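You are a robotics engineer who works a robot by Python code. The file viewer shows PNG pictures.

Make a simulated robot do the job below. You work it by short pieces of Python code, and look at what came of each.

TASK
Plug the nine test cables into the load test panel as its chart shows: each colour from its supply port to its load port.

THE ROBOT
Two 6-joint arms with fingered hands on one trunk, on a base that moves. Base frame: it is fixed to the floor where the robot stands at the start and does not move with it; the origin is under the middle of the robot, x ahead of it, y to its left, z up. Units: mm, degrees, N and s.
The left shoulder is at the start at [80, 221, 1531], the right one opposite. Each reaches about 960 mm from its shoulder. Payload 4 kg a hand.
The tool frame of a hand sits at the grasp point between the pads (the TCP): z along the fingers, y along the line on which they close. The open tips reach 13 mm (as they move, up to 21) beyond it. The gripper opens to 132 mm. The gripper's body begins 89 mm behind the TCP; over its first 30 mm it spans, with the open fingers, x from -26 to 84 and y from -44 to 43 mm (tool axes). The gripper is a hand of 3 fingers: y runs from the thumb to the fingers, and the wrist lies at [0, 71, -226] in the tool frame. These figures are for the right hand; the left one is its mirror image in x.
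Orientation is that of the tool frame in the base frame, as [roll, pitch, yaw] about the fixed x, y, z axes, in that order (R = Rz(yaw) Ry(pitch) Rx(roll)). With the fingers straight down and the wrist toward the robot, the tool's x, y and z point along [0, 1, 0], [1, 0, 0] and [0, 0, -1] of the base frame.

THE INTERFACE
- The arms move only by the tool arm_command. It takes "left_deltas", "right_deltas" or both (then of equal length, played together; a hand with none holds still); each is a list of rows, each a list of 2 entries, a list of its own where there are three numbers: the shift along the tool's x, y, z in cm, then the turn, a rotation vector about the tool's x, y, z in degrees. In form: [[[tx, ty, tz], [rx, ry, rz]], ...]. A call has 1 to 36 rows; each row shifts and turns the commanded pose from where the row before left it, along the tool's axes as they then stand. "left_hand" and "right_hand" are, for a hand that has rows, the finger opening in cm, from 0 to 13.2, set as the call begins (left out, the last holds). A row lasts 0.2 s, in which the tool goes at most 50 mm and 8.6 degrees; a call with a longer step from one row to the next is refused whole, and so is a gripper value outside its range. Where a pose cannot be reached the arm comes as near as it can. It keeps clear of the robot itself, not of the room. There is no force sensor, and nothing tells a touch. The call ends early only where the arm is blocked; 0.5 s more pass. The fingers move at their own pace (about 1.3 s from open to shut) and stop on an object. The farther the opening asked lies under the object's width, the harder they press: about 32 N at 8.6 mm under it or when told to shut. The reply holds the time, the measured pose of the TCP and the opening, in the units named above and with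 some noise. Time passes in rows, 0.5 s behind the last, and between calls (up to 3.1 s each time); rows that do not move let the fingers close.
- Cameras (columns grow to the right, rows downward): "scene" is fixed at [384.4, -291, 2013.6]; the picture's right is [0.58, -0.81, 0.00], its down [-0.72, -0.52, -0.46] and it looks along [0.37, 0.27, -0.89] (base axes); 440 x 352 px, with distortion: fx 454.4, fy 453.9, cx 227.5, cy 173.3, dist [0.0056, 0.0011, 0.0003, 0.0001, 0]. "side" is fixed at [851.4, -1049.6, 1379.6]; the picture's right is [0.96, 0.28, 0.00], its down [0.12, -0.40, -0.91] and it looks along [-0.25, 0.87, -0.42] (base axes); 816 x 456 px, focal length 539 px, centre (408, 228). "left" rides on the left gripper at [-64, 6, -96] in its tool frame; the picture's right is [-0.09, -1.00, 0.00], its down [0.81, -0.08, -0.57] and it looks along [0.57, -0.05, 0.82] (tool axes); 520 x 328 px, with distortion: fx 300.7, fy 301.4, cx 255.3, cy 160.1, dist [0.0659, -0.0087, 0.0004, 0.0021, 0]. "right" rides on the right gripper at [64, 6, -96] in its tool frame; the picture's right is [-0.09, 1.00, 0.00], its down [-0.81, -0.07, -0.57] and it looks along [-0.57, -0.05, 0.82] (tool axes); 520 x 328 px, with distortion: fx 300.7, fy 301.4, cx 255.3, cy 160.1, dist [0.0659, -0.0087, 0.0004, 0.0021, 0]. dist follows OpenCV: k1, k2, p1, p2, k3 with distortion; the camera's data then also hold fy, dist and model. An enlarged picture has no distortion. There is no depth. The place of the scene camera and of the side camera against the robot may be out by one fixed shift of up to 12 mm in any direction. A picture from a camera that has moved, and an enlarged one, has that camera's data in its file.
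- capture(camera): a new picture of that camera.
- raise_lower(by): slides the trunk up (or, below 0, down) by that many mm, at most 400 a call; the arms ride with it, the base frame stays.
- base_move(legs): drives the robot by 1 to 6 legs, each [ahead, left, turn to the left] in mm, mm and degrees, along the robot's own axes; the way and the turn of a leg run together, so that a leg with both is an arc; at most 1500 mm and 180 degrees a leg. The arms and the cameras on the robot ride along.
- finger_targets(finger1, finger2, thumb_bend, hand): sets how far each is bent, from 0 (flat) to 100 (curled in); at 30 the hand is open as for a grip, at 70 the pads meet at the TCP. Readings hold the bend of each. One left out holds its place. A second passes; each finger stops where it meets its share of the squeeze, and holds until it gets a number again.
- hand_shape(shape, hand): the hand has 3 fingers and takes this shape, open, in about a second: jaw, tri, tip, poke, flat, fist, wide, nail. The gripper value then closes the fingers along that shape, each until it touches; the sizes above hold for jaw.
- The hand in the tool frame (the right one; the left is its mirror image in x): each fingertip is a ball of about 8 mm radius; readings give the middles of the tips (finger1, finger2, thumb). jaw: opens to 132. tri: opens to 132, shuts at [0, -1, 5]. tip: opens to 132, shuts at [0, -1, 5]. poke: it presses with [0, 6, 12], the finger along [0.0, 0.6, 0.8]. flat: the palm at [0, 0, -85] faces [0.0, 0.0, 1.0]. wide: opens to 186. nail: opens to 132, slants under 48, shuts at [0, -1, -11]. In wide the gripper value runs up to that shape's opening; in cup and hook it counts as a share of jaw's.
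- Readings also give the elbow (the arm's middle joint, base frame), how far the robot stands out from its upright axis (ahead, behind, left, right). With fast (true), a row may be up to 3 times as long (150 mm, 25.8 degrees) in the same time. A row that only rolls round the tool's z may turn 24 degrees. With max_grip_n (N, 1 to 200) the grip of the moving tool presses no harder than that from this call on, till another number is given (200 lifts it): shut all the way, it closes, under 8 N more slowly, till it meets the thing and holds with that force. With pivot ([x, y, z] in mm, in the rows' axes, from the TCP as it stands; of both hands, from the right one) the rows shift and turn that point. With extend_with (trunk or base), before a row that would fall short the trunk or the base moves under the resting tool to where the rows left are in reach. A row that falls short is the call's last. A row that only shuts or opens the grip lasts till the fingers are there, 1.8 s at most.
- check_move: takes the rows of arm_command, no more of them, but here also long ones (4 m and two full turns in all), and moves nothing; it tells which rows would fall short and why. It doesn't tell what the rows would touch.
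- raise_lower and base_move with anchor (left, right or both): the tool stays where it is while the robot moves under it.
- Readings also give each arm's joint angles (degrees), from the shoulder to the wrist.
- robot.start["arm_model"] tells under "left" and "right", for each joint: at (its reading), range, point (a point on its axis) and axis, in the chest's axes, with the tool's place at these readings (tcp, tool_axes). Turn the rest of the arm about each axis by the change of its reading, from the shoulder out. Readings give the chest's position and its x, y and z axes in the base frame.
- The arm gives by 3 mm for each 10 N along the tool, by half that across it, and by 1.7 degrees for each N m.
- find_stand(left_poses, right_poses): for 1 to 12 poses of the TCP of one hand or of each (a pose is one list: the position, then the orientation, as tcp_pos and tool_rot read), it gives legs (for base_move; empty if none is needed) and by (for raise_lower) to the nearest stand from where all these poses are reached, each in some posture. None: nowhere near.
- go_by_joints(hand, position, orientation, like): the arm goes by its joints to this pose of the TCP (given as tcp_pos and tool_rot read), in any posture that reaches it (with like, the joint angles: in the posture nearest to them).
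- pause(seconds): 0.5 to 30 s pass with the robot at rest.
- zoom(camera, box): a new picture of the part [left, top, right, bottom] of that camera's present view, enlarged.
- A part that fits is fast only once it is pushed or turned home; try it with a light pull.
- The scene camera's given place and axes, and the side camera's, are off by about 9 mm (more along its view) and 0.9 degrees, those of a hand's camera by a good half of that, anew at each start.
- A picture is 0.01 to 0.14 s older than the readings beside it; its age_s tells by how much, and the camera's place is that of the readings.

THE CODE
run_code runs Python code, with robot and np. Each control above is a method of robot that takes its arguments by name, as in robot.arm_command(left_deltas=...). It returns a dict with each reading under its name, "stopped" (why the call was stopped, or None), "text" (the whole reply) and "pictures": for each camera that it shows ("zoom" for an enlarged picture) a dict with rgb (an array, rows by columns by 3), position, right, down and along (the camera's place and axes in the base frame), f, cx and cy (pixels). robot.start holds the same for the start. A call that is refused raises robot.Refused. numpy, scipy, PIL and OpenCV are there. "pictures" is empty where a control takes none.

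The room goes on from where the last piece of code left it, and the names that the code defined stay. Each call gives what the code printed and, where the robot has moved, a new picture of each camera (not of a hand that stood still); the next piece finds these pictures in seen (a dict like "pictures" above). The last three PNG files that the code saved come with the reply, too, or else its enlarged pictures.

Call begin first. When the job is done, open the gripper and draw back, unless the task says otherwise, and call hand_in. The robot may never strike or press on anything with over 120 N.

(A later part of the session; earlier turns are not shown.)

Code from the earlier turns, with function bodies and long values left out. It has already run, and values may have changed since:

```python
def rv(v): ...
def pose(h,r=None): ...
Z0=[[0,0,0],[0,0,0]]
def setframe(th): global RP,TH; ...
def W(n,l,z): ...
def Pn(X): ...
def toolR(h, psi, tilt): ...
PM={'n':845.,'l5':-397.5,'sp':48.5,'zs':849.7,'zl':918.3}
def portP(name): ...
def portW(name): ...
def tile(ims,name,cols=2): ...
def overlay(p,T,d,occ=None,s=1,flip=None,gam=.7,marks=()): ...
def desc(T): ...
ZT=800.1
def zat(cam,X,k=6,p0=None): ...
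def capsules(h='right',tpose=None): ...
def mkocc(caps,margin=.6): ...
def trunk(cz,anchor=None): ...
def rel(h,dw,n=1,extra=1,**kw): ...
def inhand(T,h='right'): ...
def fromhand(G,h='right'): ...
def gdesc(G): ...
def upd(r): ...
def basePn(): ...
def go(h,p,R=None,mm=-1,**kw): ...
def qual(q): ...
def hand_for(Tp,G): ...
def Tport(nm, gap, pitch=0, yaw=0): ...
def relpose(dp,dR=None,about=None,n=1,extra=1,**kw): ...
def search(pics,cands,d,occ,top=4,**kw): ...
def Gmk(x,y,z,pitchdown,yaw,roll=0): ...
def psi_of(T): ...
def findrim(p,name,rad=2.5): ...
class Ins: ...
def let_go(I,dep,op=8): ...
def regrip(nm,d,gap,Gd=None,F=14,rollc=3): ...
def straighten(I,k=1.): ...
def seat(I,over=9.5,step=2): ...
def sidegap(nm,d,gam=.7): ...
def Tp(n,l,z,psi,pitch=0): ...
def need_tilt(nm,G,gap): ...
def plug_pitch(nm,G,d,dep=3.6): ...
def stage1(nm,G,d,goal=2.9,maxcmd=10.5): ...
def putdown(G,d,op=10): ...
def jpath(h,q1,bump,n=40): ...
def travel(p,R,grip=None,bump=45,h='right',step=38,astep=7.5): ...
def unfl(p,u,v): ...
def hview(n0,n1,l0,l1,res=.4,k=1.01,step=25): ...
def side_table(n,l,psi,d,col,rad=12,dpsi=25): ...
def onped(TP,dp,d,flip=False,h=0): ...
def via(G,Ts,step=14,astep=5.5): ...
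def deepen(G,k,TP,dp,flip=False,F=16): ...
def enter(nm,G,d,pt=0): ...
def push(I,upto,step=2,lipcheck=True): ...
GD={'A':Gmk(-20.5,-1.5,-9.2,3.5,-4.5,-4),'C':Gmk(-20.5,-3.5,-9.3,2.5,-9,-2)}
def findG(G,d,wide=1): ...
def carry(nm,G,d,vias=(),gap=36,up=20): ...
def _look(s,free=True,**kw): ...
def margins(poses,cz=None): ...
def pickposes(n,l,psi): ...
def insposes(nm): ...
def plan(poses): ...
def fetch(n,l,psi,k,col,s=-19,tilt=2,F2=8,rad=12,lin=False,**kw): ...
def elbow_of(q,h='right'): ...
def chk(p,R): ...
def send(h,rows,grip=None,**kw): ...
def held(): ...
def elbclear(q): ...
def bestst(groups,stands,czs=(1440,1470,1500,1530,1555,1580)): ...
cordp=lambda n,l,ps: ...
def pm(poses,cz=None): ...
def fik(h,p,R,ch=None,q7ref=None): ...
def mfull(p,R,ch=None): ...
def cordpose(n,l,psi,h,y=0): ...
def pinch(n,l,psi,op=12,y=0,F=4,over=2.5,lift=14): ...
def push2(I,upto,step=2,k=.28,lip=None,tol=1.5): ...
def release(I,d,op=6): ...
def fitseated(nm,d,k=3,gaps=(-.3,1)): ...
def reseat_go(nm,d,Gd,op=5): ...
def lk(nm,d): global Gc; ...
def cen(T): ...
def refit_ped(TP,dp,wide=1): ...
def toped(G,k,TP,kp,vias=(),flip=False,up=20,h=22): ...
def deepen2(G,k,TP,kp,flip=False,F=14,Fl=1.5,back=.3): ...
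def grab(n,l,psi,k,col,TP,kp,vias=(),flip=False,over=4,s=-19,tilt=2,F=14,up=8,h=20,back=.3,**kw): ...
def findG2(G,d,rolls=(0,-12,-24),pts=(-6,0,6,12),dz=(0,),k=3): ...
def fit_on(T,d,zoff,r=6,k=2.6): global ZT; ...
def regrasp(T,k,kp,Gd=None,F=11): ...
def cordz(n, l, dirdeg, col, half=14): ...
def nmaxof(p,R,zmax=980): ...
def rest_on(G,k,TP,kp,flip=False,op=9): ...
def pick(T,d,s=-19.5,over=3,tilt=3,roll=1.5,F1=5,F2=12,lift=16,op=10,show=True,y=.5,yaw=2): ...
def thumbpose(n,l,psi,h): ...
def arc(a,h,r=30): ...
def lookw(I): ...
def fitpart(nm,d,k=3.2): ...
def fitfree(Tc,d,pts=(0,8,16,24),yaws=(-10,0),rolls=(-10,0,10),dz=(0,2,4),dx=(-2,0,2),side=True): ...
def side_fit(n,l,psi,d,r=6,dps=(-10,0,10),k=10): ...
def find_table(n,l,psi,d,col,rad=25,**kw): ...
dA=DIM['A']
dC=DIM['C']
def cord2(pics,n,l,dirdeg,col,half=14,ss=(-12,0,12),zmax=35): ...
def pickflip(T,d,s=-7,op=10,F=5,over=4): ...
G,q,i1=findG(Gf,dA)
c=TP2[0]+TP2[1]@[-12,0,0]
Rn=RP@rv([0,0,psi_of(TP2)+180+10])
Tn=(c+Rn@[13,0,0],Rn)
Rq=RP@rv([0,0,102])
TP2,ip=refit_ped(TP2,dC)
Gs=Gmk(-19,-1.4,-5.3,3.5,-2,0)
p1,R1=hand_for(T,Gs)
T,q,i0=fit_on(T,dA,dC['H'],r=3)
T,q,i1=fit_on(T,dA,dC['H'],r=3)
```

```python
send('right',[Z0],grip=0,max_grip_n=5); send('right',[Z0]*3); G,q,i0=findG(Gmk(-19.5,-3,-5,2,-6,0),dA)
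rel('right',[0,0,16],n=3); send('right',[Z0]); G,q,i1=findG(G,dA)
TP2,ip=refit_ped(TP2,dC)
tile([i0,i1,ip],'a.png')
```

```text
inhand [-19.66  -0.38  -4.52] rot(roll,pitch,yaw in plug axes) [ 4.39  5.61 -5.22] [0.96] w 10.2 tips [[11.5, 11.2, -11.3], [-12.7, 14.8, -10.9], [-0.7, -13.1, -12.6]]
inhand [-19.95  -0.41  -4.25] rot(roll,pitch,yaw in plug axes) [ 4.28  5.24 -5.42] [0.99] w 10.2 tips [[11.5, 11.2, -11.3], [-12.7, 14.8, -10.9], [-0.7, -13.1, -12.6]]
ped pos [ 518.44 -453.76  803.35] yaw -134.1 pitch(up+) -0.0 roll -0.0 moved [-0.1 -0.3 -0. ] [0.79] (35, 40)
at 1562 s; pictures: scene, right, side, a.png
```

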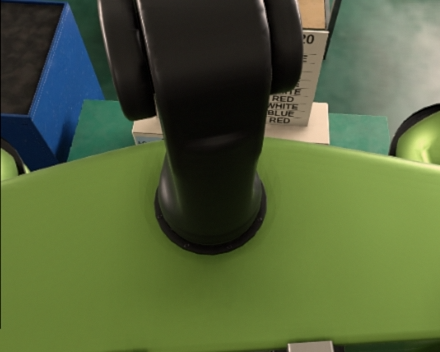

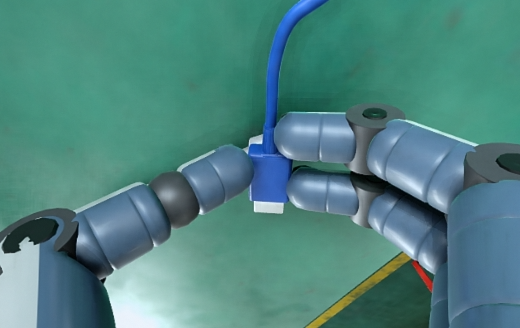

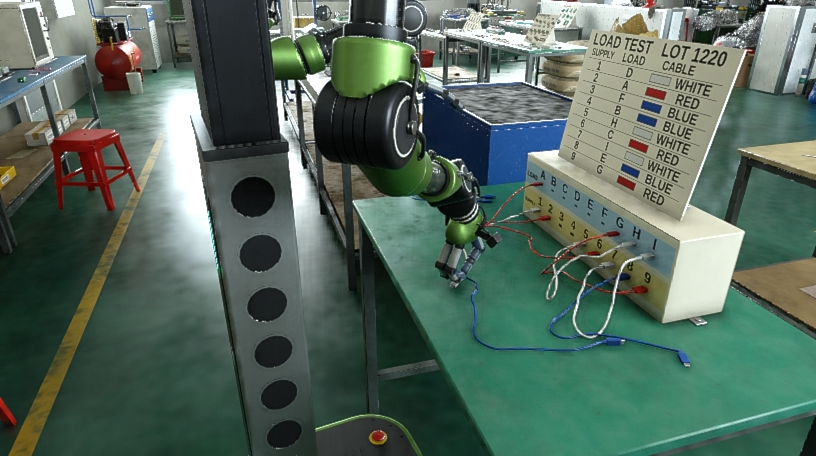

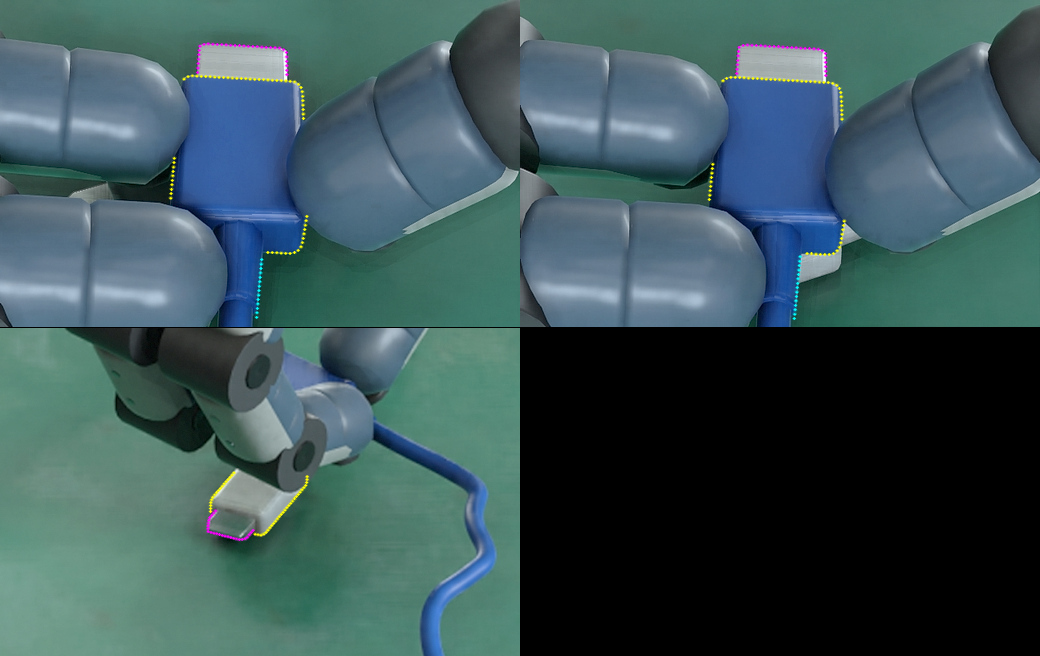

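```python
cp=TP2[0]+TP2[1]@[-12,0,0]; Rr=TP2[1]@rv([0,0,10]); TPf=(cp+Rr@[12,0,0],Rr)
via(G,[onped(TPf,dC,dA,True,h=12)],step=8,astep=6)
G2,q,ims=deepen2(G,'A',TPf,'C',flip=True,F=14,back=0.)
tile(ims,'a.png')
```

```text
inhand [-20.01  -0.86  -6.81] rot(roll,pitch,yaw in plug axes) [-3.64  4.85 -5.57] [0.94] w 10.4 tips [[12.1, 11.7, -10.1], [-12.7, 14.8, -10.9], [-0.7, -13.1, -12.6]]
inhand [-20.12  -0.7   -7.51] rot(roll,pitch,yaw in plug axes) [-3.87  4.67 -5.55] [0.96] w 10.6 tips [[12.0, 12.1, -12.7], [-12.7, 14.8, -10.9], [-0.7, -13.1, -12.6]]
inhand [-20.46  -0.84  -6.62] rot(roll,pitch,yaw in plug axes) [-7.18  3.35 -5.78] [0.88] w 10.0 tips [[11.8, 11.3, -11.1], [-12.2, 15.6, -10.1], [-0.7, -13.1, -12.6]]
SHALLOW, kept light
at 1572 s; pictures: scene, right, side, a.png
```

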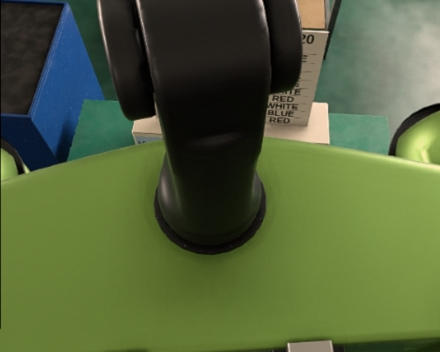

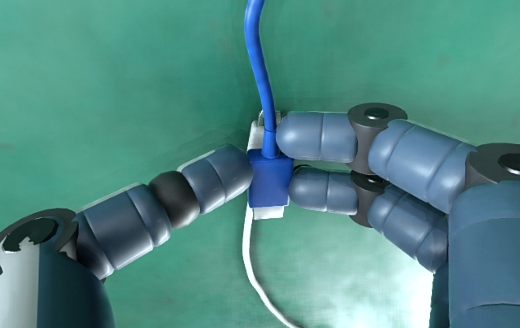

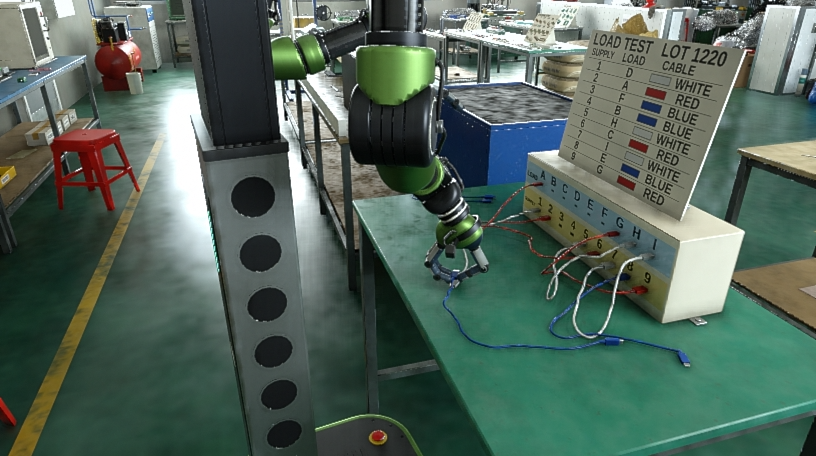

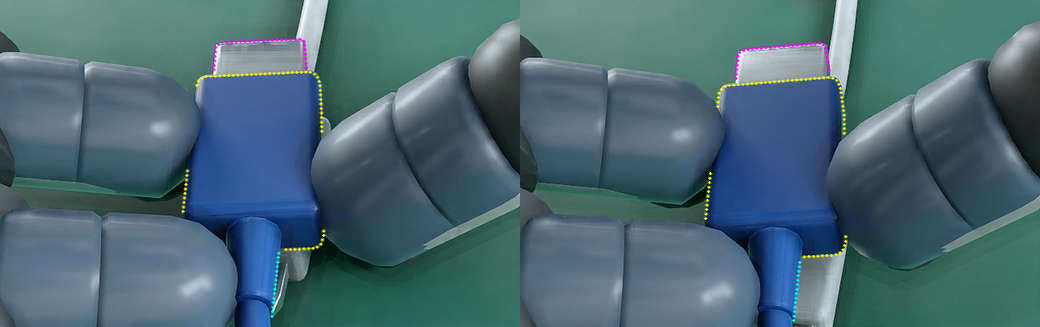

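```python
G=G2
TP2,ip=refit_ped(TP2,dC)
Tq=onped(TP2,dC,dA,True,0); print(desc(Tq))
TPf=(TP2[0]+Tq[1]@[0,-1.2,0],TP2[1])
def deepen3(G,Tq,d,Gd,F=14,Fl=1.5,press=.8):
    go('right',*hand_for((Tq[0]+[0,0,5],Tq[1]),G),step=6); send('right',[Z0])
    go('right',*hand_for((Tq[0]-[0,0,press],Tq[1]),G),step=3); send('right',[Z0]*2,grip=0,max_grip_n=Fl)
    go('right',*hand_for((Tq[0]-[0,0,press],Tq[1]),Gd),step=1.5,astep=1.5); send('right',[Z0])
    G1,q,i0=findG(Gd,d,1); print('tcp z',pose('right')[0][2], desc(fromhand(G1)))
    return G1,q,i0
Gd=Gmk(-20.3,G[0][1],-9.6,5,-5.7,-4)
G1,q,i0=deepen3(G,onped(TPf,dC,dA,True,0),dA,Gd)
tile([ip,i0,zat('side',Tq[0]+Tq[1]@[-12,0,0],10)['rgb'][64:392,148:668]],'a.png')
```

```text
ped pos [ 518.86 -454.09  803.35] yaw -133.1 pitch(up+) 0.0 roll 0.0 moved [-0.1  0.5 -0. ] [0.8] (27, 29)
pos [ 535.25 -436.56  810.6 ] yaw 46.9 pitch(up+) 0.0 roll 0.0
inhand [-20.01  -0.68  -7.36] rot(roll,pitch,yaw in plug axes) [-3.91  5.5  -4.6 ] [0.98] w 10.2 tips [[11.8, 11.3, -11.1], [-12.1, 14.6, -11.1], [0.1, -13.9, -11.8]]
tcp z 800.0 pos [ 535.8  -437.49  809.21] yaw 48.2 pitch(up+) -0.1 roll 0.3
at 1576 s; pictures: scene, right, side, a.png
```

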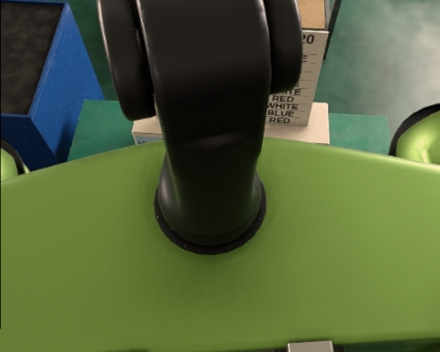

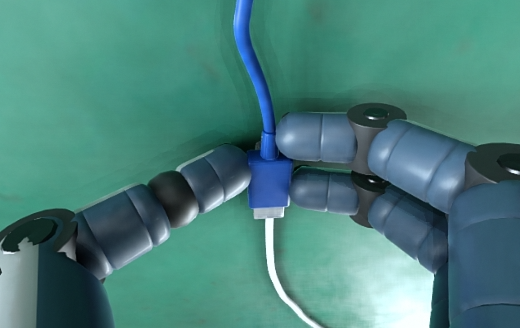

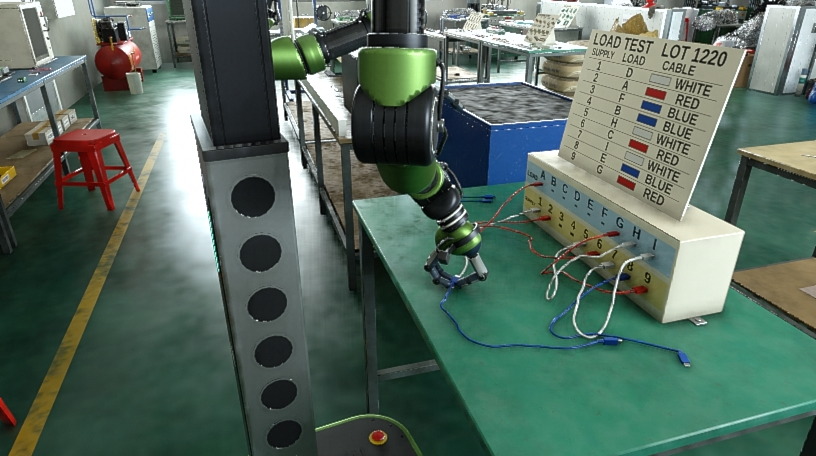

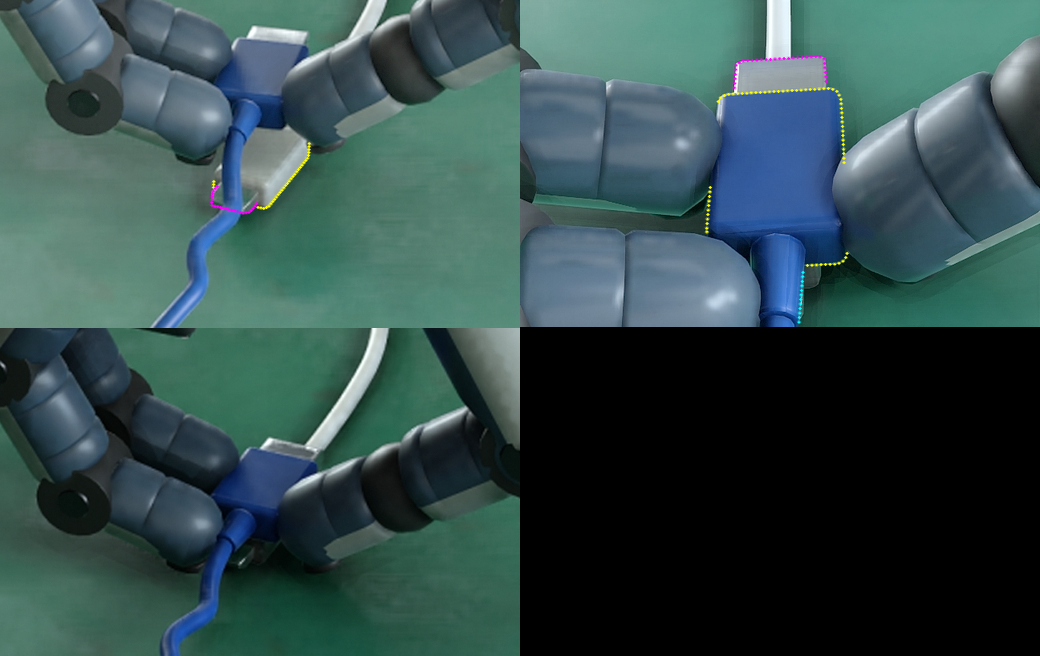

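```python
rel('right',[0,0,-2.2],n=3); send('right',[Z0])
G1,q,i0=findG(G1,dA,1); print('tcp z',pose('right')[0][2], desc(fromhand(G1)))
ims=[i0]
send('right',[Z0]*2,grip=0,max_grip_n=5); rel('right',[0,0,18],n=3)
G2,q,i1=findG(G1,dA,1); ims.append(i1)
if q>.7 and G2[0][2]<-7.8:
    send('right',[Z0]*2,grip=0,max_grip_n=13); G2,q,i1=findG(G2,dA,1); ims.append(i1)
tile(ims,'a.png')
```

```text
inhand [-19.89  -0.69  -8.36] rot(roll,pitch,yaw in plug axes) [-3.8   5.87 -4.33] [0.96] w 10.7 tips [[11.8, 11.0, -12.1], [-12.1, 14.6, -11.1], [0.1, -13.9, -11.8]]
tcp z 800.2 pos [ 537.1  -435.74  810.39] yaw 48.5 pitch(up+) -0.4 roll 0.4
inhand [-20.48  -0.65  -7.16] rot(roll,pitch,yaw in plug axes) [-6.09  4.51 -4.9 ] [0.91] w 10.3 tips [[12.5, 12.1, -11.0], [-12.2, 14.6, -9.6], [0.7, -12.8, -13.1]]
at 1579 s; pictures: scene, right, side, a.png
```

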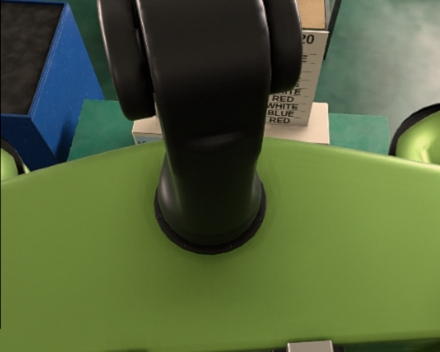

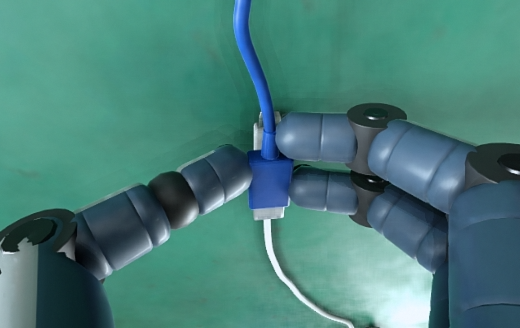

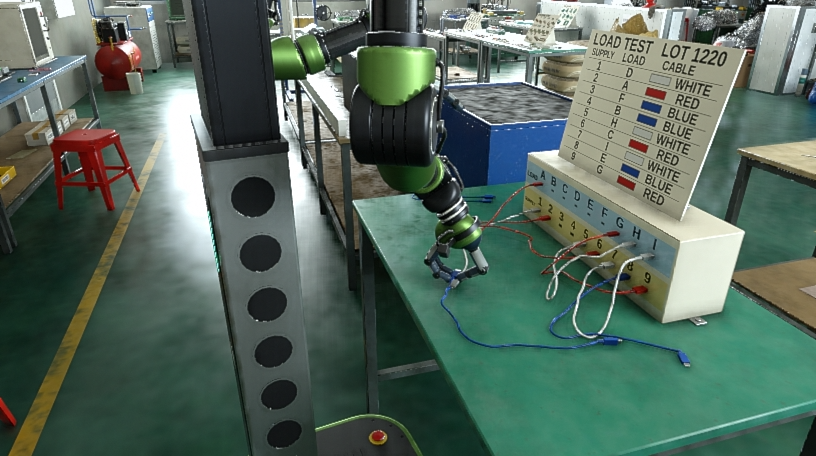

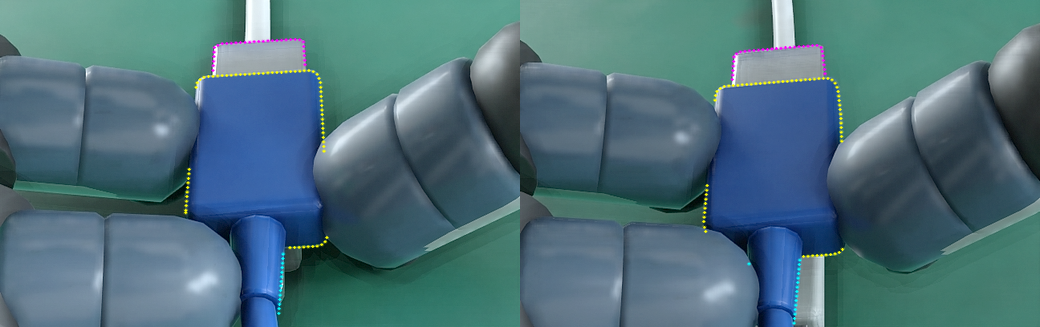

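```python
G=G2; Tq=onped(TPf,dC,dA,True,0)
Gd=Gmk(-20.3,G[0][1],-10.3,3.2,-5,-3.5)
G1,q,i0=deepen3(G,Tq,dA,Gd,press=.3)
send('right',[Z0]*2,grip=dA['W']+1,max_grip_n=200)
G1,q,i1=findG(G1,dA,1.5); print('tcp z',pose('right')[0][2], desc(fromhand(G1)))
send('right',[Z0],grip=0,max_grip_n=5); send('right',[Z0]*3)
G1,q,i2=findG(Gd,dA,1); print('tcp z',pose('right')[0][2], desc(fromhand(G1)))
rel('right',[0,0,18],n=3); G2,q,i3=findG(G1,dA,1)
tile([i0,i1,i2,i3],'a.png')
```

```text
inhand [-20.01  -0.8   -8.36] rot(roll,pitch,yaw in plug axes) [-3.39  3.67 -4.9 ] [0.93] w 10.0 tips [[12.5, 12.1, -11.0], [-11.6, 15.4, -10.9], [-0.1, -14.8, -12.0]]
tcp z 800.7 pos [ 535.57 -437.32  810.21] yaw 47.2 pitch(up+) -0.3 roll -0.1
inhand [-22.25   1.11  -8.59] rot(roll,pitch,yaw in plug axes) [-4.46  5.45  7.22] [0.65] w 18.1 tips [[11.5, 16.4, -11.5], [-12.2, 17.4, -10.4], [0.1, -17.9, -12.0]]
tcp z 798.7 pos [ 536.31 -433.97  808.6 ] yaw 59.3 pitch(up+) -2.0 roll -1.4
inhand [-22.09   0.59  -9.81] rot(roll,pitch,yaw in plug axes) [-3.77  4.61  3.44] [0.99] w 11.5 tips [[11.7, 7.8, -11.0], [-12.7, 15.0, -10.7], [-0.6, -14.8, -12.6]]
tcp z 798.4 pos [ 536.66 -434.64  809.49] yaw 55.5 pitch(up+) -1.2 roll -0.6
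inhand [-21.93   0.56  -9.95] rot(roll,pitch,yaw in plug axes) [-3.86  4.37  3.36] [0.99] w 11.5 tips [[11.7, 7.8, -11.0], [-12.7, 15.0, -10.7], [-0.6, -14.8, -12.6]]
at 1587 s; pictures: scene, side, a.png
```

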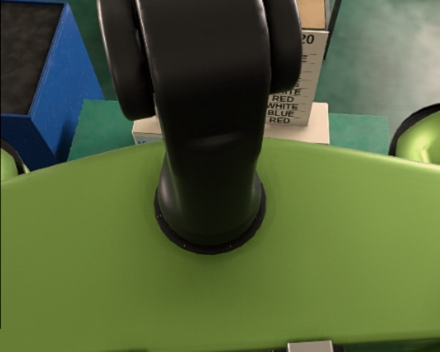

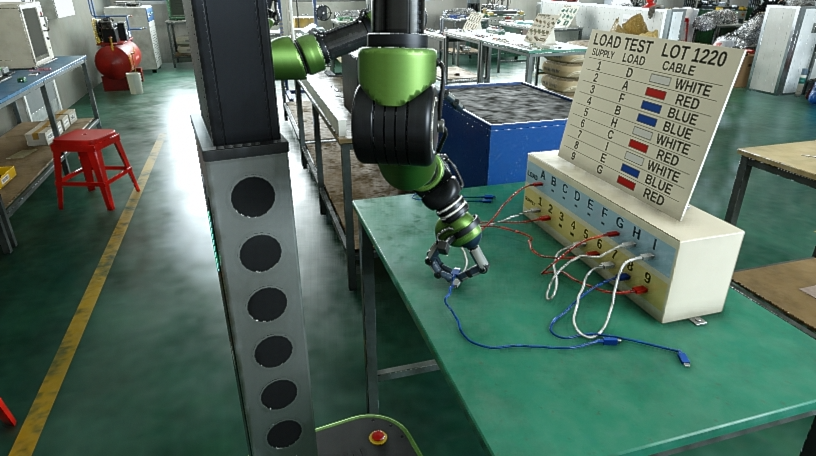

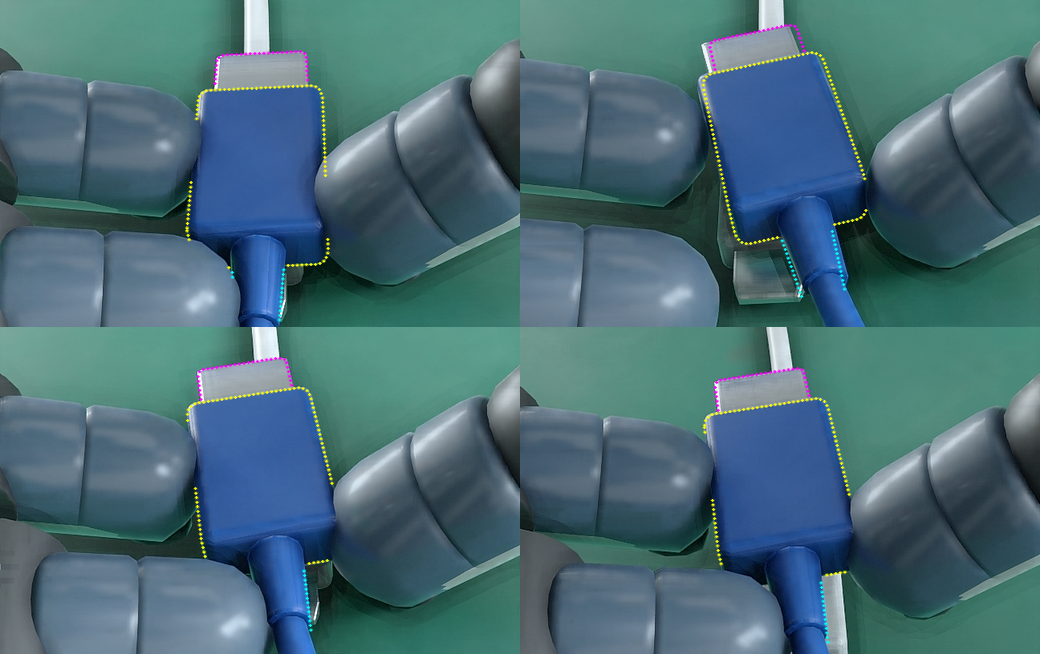

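```python
send('right',[Z0]*3,grip=0,max_grip_n=9); G2,q,i0=findG(G2,dA,1)
if G2[0][0]>-22.8: send('right',[Z0]*3,grip=0,max_grip_n=13); G2,q,i1=findG(G2,dA,1)
tile([i0,i1],'a.png')
groups={'S3':[insposes('3')],'S4':[insposes('4')],'drag':[[hand_for(Tp(520,-330,850,45),G2),hand_for(Tp(560,-270,860,20),G2)]]}
bestst(groups,[tuple(np.round(basePn())),(255,-400,15),(262,-363,17),(248,-334,34),(255,-380,25)])
```

```text
inhand [-21.91   0.62  -9.94] rot(roll,pitch,yaw in plug axes) [-4.35  4.88  2.84] [0.99] w 10.7 tips [[11.7, 7.8, -11.0], [-12.7, 15.0, -10.7], [-0.6, -14.8, -12.6]]
inhand [-21.82   0.63  -9.97] rot(roll,pitch,yaw in plug axes) [-3.68  5.64  2.52] [0.98] w 10.0 tips [[12.0, 8.4, -11.3], [-12.1, 13.6, -11.4], [0.5, -13.7, -12.6]]
(np.float64(253.0), np.float64(-436.0), np.float64(7.0)) S3 4@1440/0 | S4 8@1470/0 | drag -29@1440/0
(255, -400, 15) S3 10@1500/0 | S4 11@1530/0 | drag 0@1500/0
(262, -363, 17) S3 12@1530/0 | S4 15@1530/0 | drag 12@1580/0
(248, -334, 34) S3 18@1555/0 | S4 21@1555/0 | drag 12@1580/0
(255, -380, 25) S3 12@1530/0 | S4 15@1555/0 | drag 11@1580/0
at 1589 s; pictures: scene, side, a.png
```

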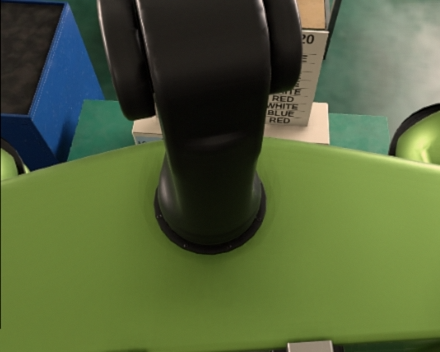

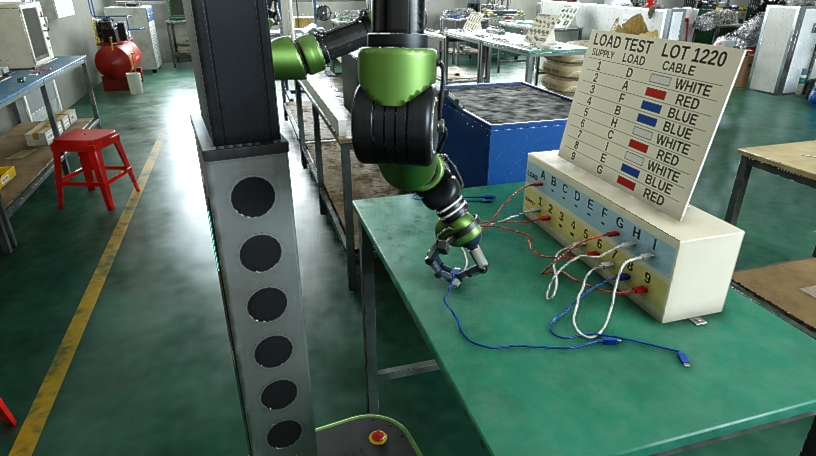

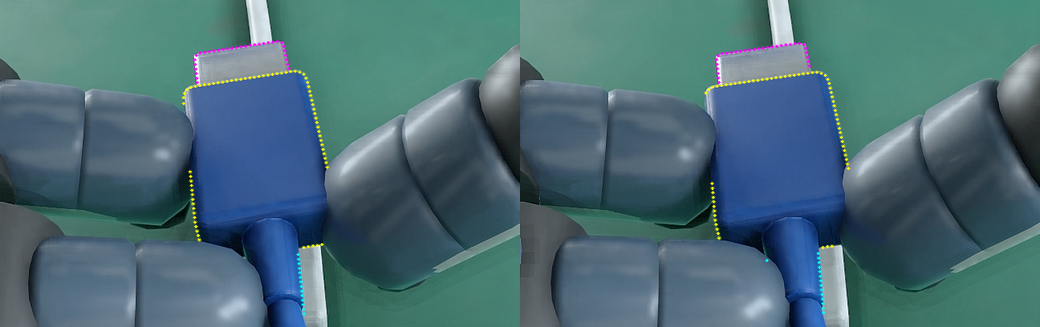

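```python
via(G2,[Tp(545,-430,860,50),Tp(600,-420,890,35)],step=12)
b=basePn(); dv=rv([0,0,-b[2]])@np.array([252-b[0],-385-b[1],0])
r=upd(robot.base_move(legs=[[0.,0.,8.]],anchor='right')); b=basePn(); dv=rv([0,0,-b[2]])@np.array([252-b[0],-380-b[1],0])
r=upd(robot.base_move(legs=[[float(dv[0]),float(dv[1]),0.],[0.,0.,10.]],anchor='right')); print(r['stopped'],basePn())
trunk(1550,'right')
G,im=carry('4',G2,dA,[Tp(680,-395,890,10),Tp(760,-383,872,0)],up=0)
tile([im,zat('side',W(760,-400,850),3.5)['rgb'][64:392,148:668]],'a.png')
print(nmaxof(*hand_for(Tport('4',-.3,0),G)))
```

```text
None [ 249.75 -381.81   24.9 ]
inhand [-21.65   0.04  -9.05] rot(roll,pitch,yaw in plug axes) [ 2.25 12.9   0.26] [0.96] w 9.6 tips [[11.9, 6.4, -11.7], [-12.1, 13.6, -11.4], [0.5, -13.7, -12.6]]
(np.float64(830.0), np.float64(830.0))
at 1605 s; pictures: scene, right, left, side, a.png
```

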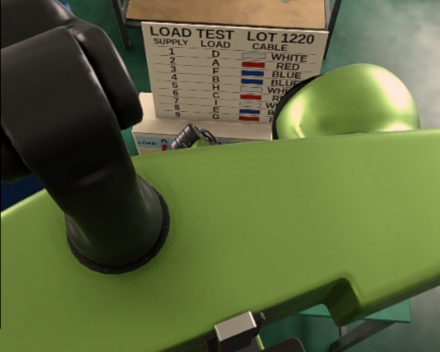

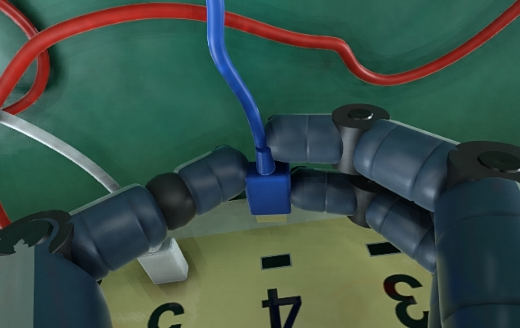

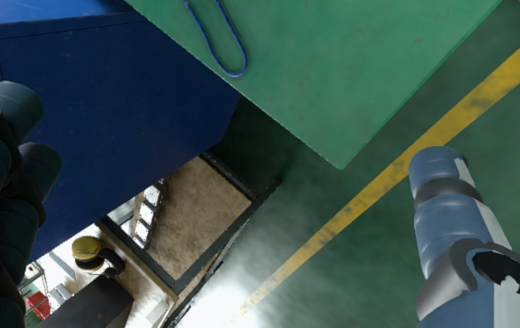

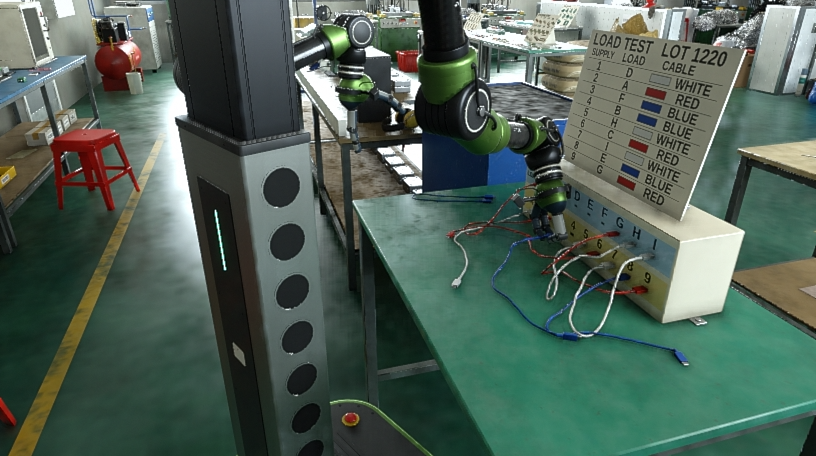

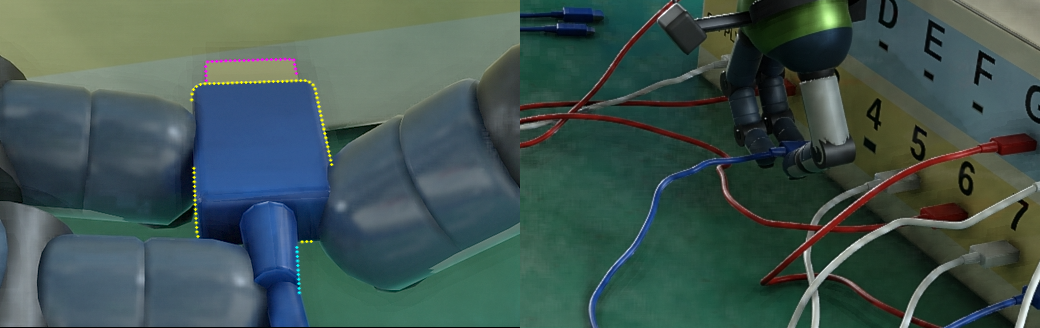

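```python
go('right',*hand_for(Tport('4',36,0),G),step=8,astep=3); send('right',[Z0]*3)
G,q,im=findG(G,dA,.7)
I=enter('4',G,dA)
tile([im,I.ims[-1],zat('side',portW('4')+W(-15,0,5),7)['rgb'][64:392,148:668]],'a.png')
```

```text
inhand [-22.01   0.05  -8.52] rot(roll,pitch,yaw in plug axes) [ 2.49 13.52  0.22] [0.96] w 9.6 tips [[11.9, 6.4, -11.7], [-12.1, 13.6, -11.4], [0.5, -13.7, -12.6]]
t1610.2 tip-port [-25.7   -0.43  -0.75] ypr [-0.5 -0.6  0.2] | G [-22.     0.05  -8.51] [ 2.5 13.6  0.2] 4 [0.96] w 9.6
t1612.4 tip-port [-10.62  -1.7   -0.21] ypr [ 0.1 -0.3  0.1] | G [-22.05   0.04  -8.42] [ 2.6 13.7  0.2] 4 [0.98] w 9.6
c-10.9 tip [-10.5  -1.7  -0.1] ypr [ 0. -0.  0.] sh 10.7 G [-22.1   0.   -8.4] [ 3. 14.  0.] 0.97 4
c-8.4 tip [-8.4  0.4  0.8] ypr [0. 2. 0.] sh 7.58 G [-21.4   0.   -9.1] [ 3. 11.  0.] 0.93 4'
c-5.6 tip [-5.4  0.1 -0.7] ypr [ 0. -0.  1.] sh 7.3 G [-22.    0.   -8.4] [ 3. 14.  0.] 0.99 4'
c-3.1 tip [-2.9  1.  -0.1] ypr [ 0. -1.  1.] sh 7.34 G [-22.    0.   -8.3] [ 3. 14.  0.] 0.96 4'
tilt 13.5 need 3.0
at 1619 s; pictures: scene, right, side, a.png
```

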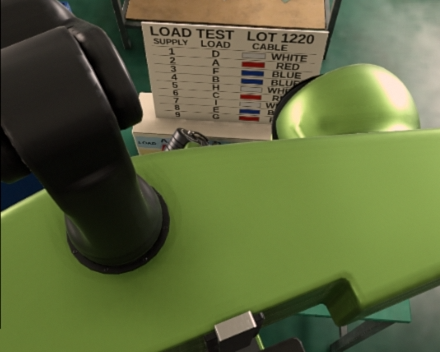

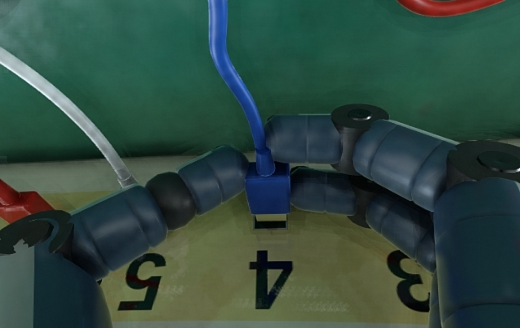

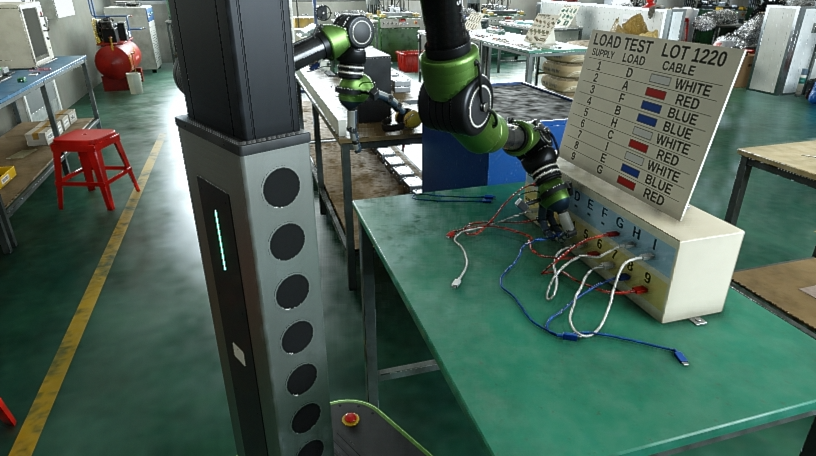

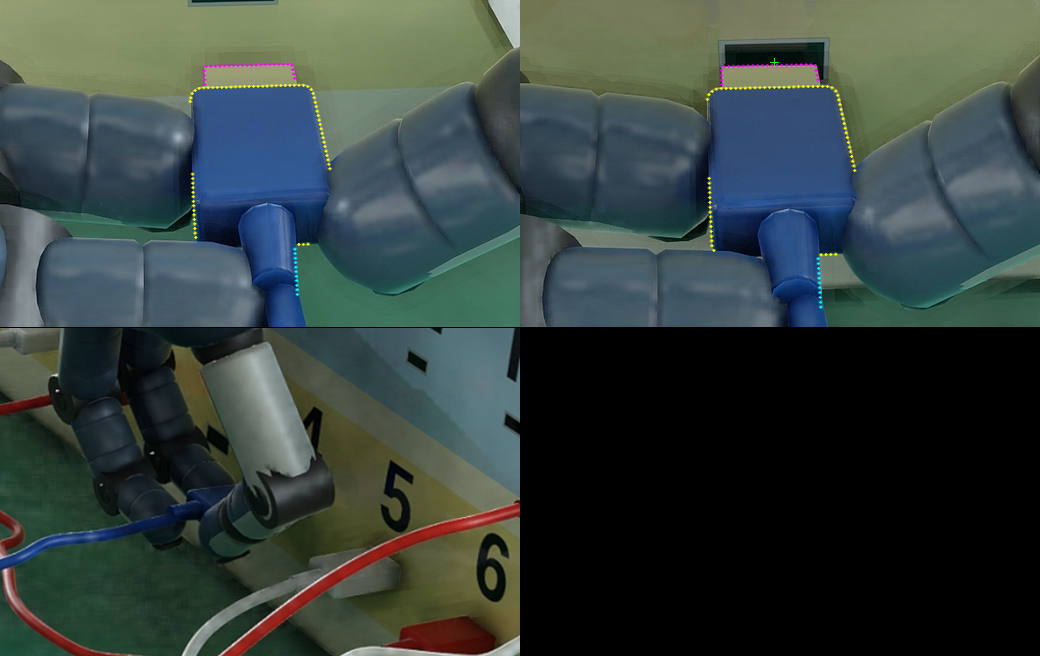

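```python
ok=push2(I,9.5); print(ok,I.dep)
if ok: ok=push2(I,17.5); print(ok,I.dep)
tile([I.ims[-4],I.ims[-1],zat('side',portW('4')+W(-15,0,5),7)['rgb'][64:392,148:668]],'a.png')
```

```text
c1.5 tip [ 0.6  0.  -0.6] ypr [-2. -5.  2.] sh 7.38 G [-21.2  -0.3  -8.3] [ 4. 19. -2.] 0.95 4'
c3.5 tip [0.7 0.2 0.2] ypr [-4. -4.  1.] sh 7.5 G [-21.   -0.6  -9.3] [ 3. 17. -4.] 0.96 4'
c5.5 tip [ 2.4  0.1 -0.4] ypr [-5. -2.  0.] sh 6.94 G [-20.7  -0.9 -10.6] [ 2. 16. -4.] 0.96 4'
c7.5 tip [ 4.2  0.1 -0.9] ypr [-4. -1. -0.] sh 6.18 G [-20.5  -0.6 -11.1] [ 2. 15. -4.] 0.95 4'
c9.5 tip [ 3.6 -0.  -0.2] ypr [-5. -1. -1.] sh 5.5 G [-20.   -0.6 -11.4] [ 1. 15. -5.] 0.94 4'
True 3.3000000000000007
c11.5 tip [ 4.5  0.  -0.6] ypr [-5. -1. -1.] sh 5.02 G [-19.6  -0.5 -11.7] [ 1. 14. -5.] 0.95 4'
c13.5 tip [ 4.1 -0.2  0. ] ypr [-6. -1. -2.] sh 4.62 G [-19.4  -0.6 -11.9] [ 0. 14. -5.] 0.94 4'
c15.5 tip [ 5.  -0.3 -0.2] ypr [-6.  1. -1.] sh 2.1 G [-19.1  -0.8 -12.5] [ 1. 13. -6.] 0.96 4'
SLIP
False 6.700000000000001
at 1632 s; pictures: scene, right, side, a.png
```

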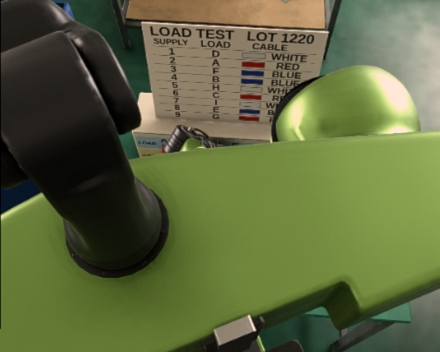

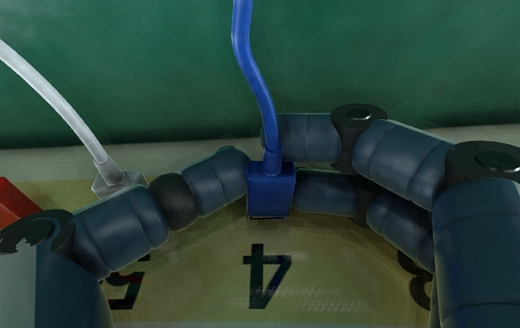

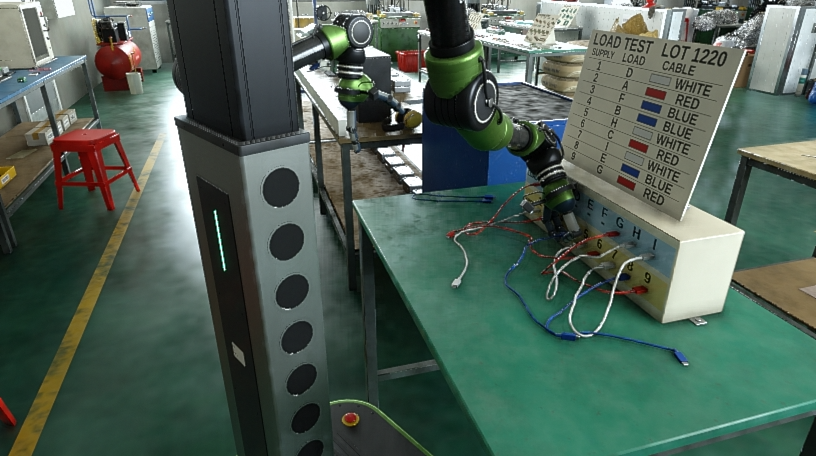

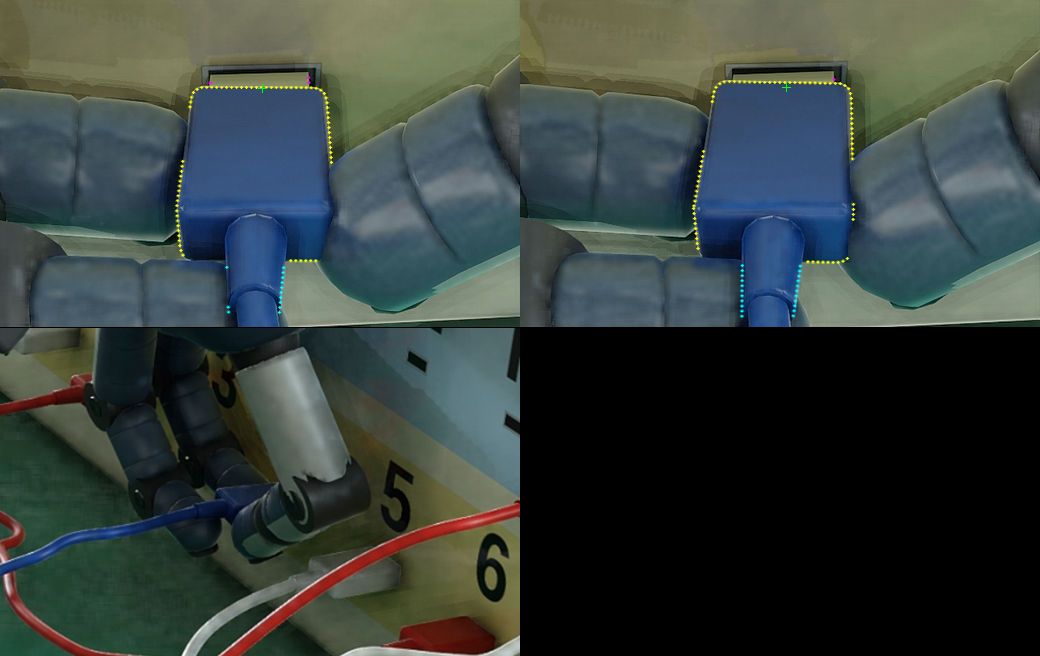

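```python
print(I.cmd)
I.mv(np.array([-5,-1.,0]),n=2); I.look(False); I.mv(np.array([-4.5,-.7,0]),n=2); I.look(False)
send('right',[Z0]*2,grip=0,max_grip_n=2); send('right',[Z0]*3,grip=dA['W']+5,max_grip_n=200)
def fitpart(nm,d,gaps=(2,3,4),k=3.2,pts=(0,3,6),yaws=(0,)):
    p=zat('right',portW(nm)+W(-14,0,0),k); ps=zat('side',portW(nm)+W(-14,0,0),14); oc=mkocc(capsules())
    def occ(p,X): return oc(p,X)|(Pn(X)[:,0]>PM['n']-.3)
    c=[]
    for g in gaps:
        for pt in pts:
          for y in yaws:
            for a in (-1,0,1):
                for b in (-1,0,1):
                    T=Tport(nm,g,pt,y); c.append((T[0]+W(0,a,b),T[1]))
    T,_,q=search([p],c,d,occ,top=6,prior=(.2,.05)); print('hand',(Pn(T[0])-portP(nm)).round(1),desc(T)[-35:],qual(q),gdesc(inhand(T)))
    T2,_,q2=search([ps],c,d,occ,top=6,prior=(.2,.05)); print('side',(Pn(T2[0])-portP(nm)).round(1),desc(T2)[-35:],qual(q2))
    return T,T2,[overlay(p,T,d,occ),overlay(ps,T2,d,occ)[64:392,148:668]]
T,T2,ims=fitpart('4',dA,gaps=(2.5,3.5,4.5,5.5),yaws=(-4,0)); tile(ims,'a.png')
```

```text
[15.5   0.26 -3.05]
c10.5 tip [ 7.2 -0.1  0.4] ypr [-6. -1. -1.] sh 2.1 G [-20.   -0.7 -11.7] [ 1. 15. -6.] 0.96 
c6.0 tip [ 7.5 -1.2 -1.4] ypr [-6. -3. -1.] sh 2.5 G [-20.7  -0.6 -11. ] [ 1. 17. -5.] 0.99 4'
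hand [-0.8  0.3  0.6]  yaw -1.8 pitch(up+) -0.8 roll -0.8 [1.0] inhand [-24.33  -0.31 -10.85] rot(roll,pitch,yaw in plug axes) [ 1.34 14.38 -1.6 ]
side [-1.8  0.3 -0.3] ] yaw 0.2 pitch(up+) -1.8 roll -0.7 [0.97]
at 1636 s; pictures: scene, right, side, a.png
```

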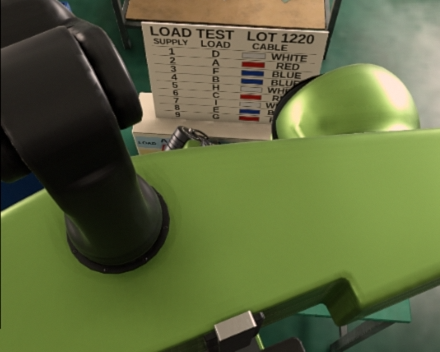

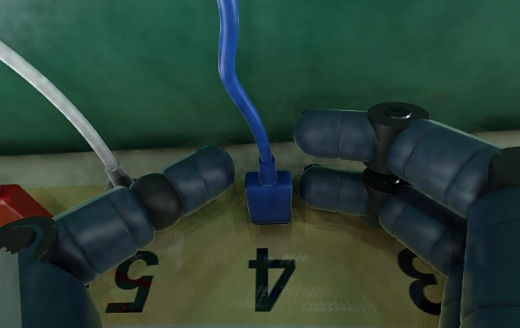

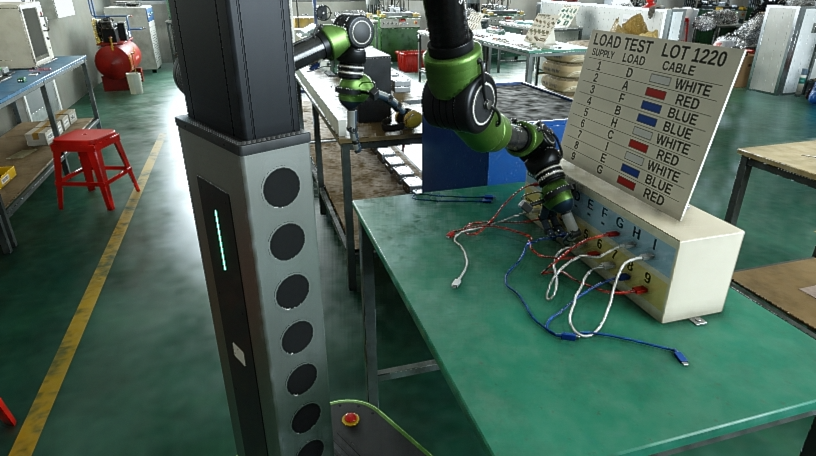

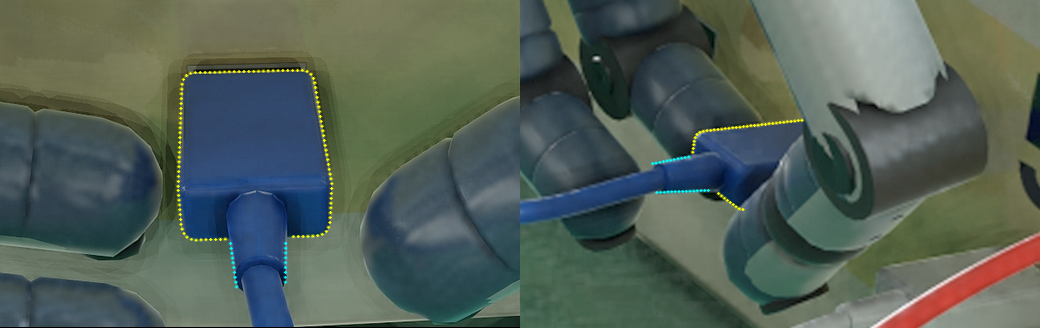

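```python
def finish(nm,d,T,Gd,gap,F=14,upto=None):
    Tl=(T[0],RP); go('right',*hand_for(Tl,Gd),step=2,astep=2); send('right',[Z0])
    T,T2,ims=fitpart(nm,d,gaps=(gap-1,gap,gap+1),pts=(0,2))
    e=inhand(T)[0]-Gd[0]
    if np.abs(e).max()>.8: relpose(pose('right')[1]@e*.9)
    send('right',[Z0],grip=0,max_grip_n=4); send('right',[Z0]*2); send('right',[Z0]*2,grip=0,max_grip_n=F)
    I=Ins(nm,d,Gd); I.off=[np.array([d['T']-gap,0,0])]; I.look(False); I.g0=I.G; I.dep=d['T']-gap
    ok=push2(I,upto or d['T']+9,lip=(99,0)); print(ok,I.dep,I.cmd)
    return I,ims
I,ims=finish('4',dA,T,Gmk(-20,-1,-9.5,6,-4,-3),2.0)
tile([ims[0],I.ims[0],I.ims[-1],zat('side',portW('4')+W(-15,0,5),7)['rgb'][64:392,148:668]],'a.png')
```

```text
hand [-0.1  0.3 -1.4]  yaw -1.6 pitch(up+) -0.7 roll -0.9 [0.98] inhand [-20.34  -0.93  -8.48] rot(roll,pitch,yaw in plug axes) [-3.59  6.84 -5.6 ]
side [-2.4 -0.7  0.3] ] yaw 0.2 pitch(up+) -1.7 roll -0.8 [0.93]
c6.8 tip [ 7.8 -0.2 -1.2] ypr [-1. -2. -1.] sh 2.22 G [-19.2  -0.8 -10.5] [-4.  8. -5.] 0.97 4'
c8.8 tip [ 7.8 -0.2 -1.2] ypr [-1. -2. -1.] sh 2.26 G [-19.   -0.9 -10.5] [-4.  8. -5.] 0.95 4'
c10.8 tip [ 7.7 -0.2 -1.1] ypr [-2. -1. -1.] sh 2.22 G [-18.7  -0.9 -11.3] [-3.  7. -6.] 0.95 4'
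c12.8 tip [ 8.2 -0.2 -0.4] ypr [-1.  1. -1.] sh 1.22 G [-18.8  -0.7 -11.7] [-4.  5. -5.] 0.92 4'
c14.8 tip [10.1  0.  -0.7] ypr [-1. -0. -1.] sh 1.46 G [-18.6  -0.5 -11.4] [-4.  6. -5.] 0.97 
c16.8 tip [10.   0.  -0.7] ypr [-1. -1. -1.] sh 1.46 G [-18.4  -0.5 -11.6] [-4.  6. -5.] 0.98 
c17.8 tip [10.   0.  -0.7] ypr [-0. -0. -1.] sh 1.46 G [-18.2  -0.3 -11.7] [-4.  6. -4.] 0.98 
True 7.340000000000001 [17.8   0.   -1.09]
at 1645 s; pictures: scene, right, side, a.png
```

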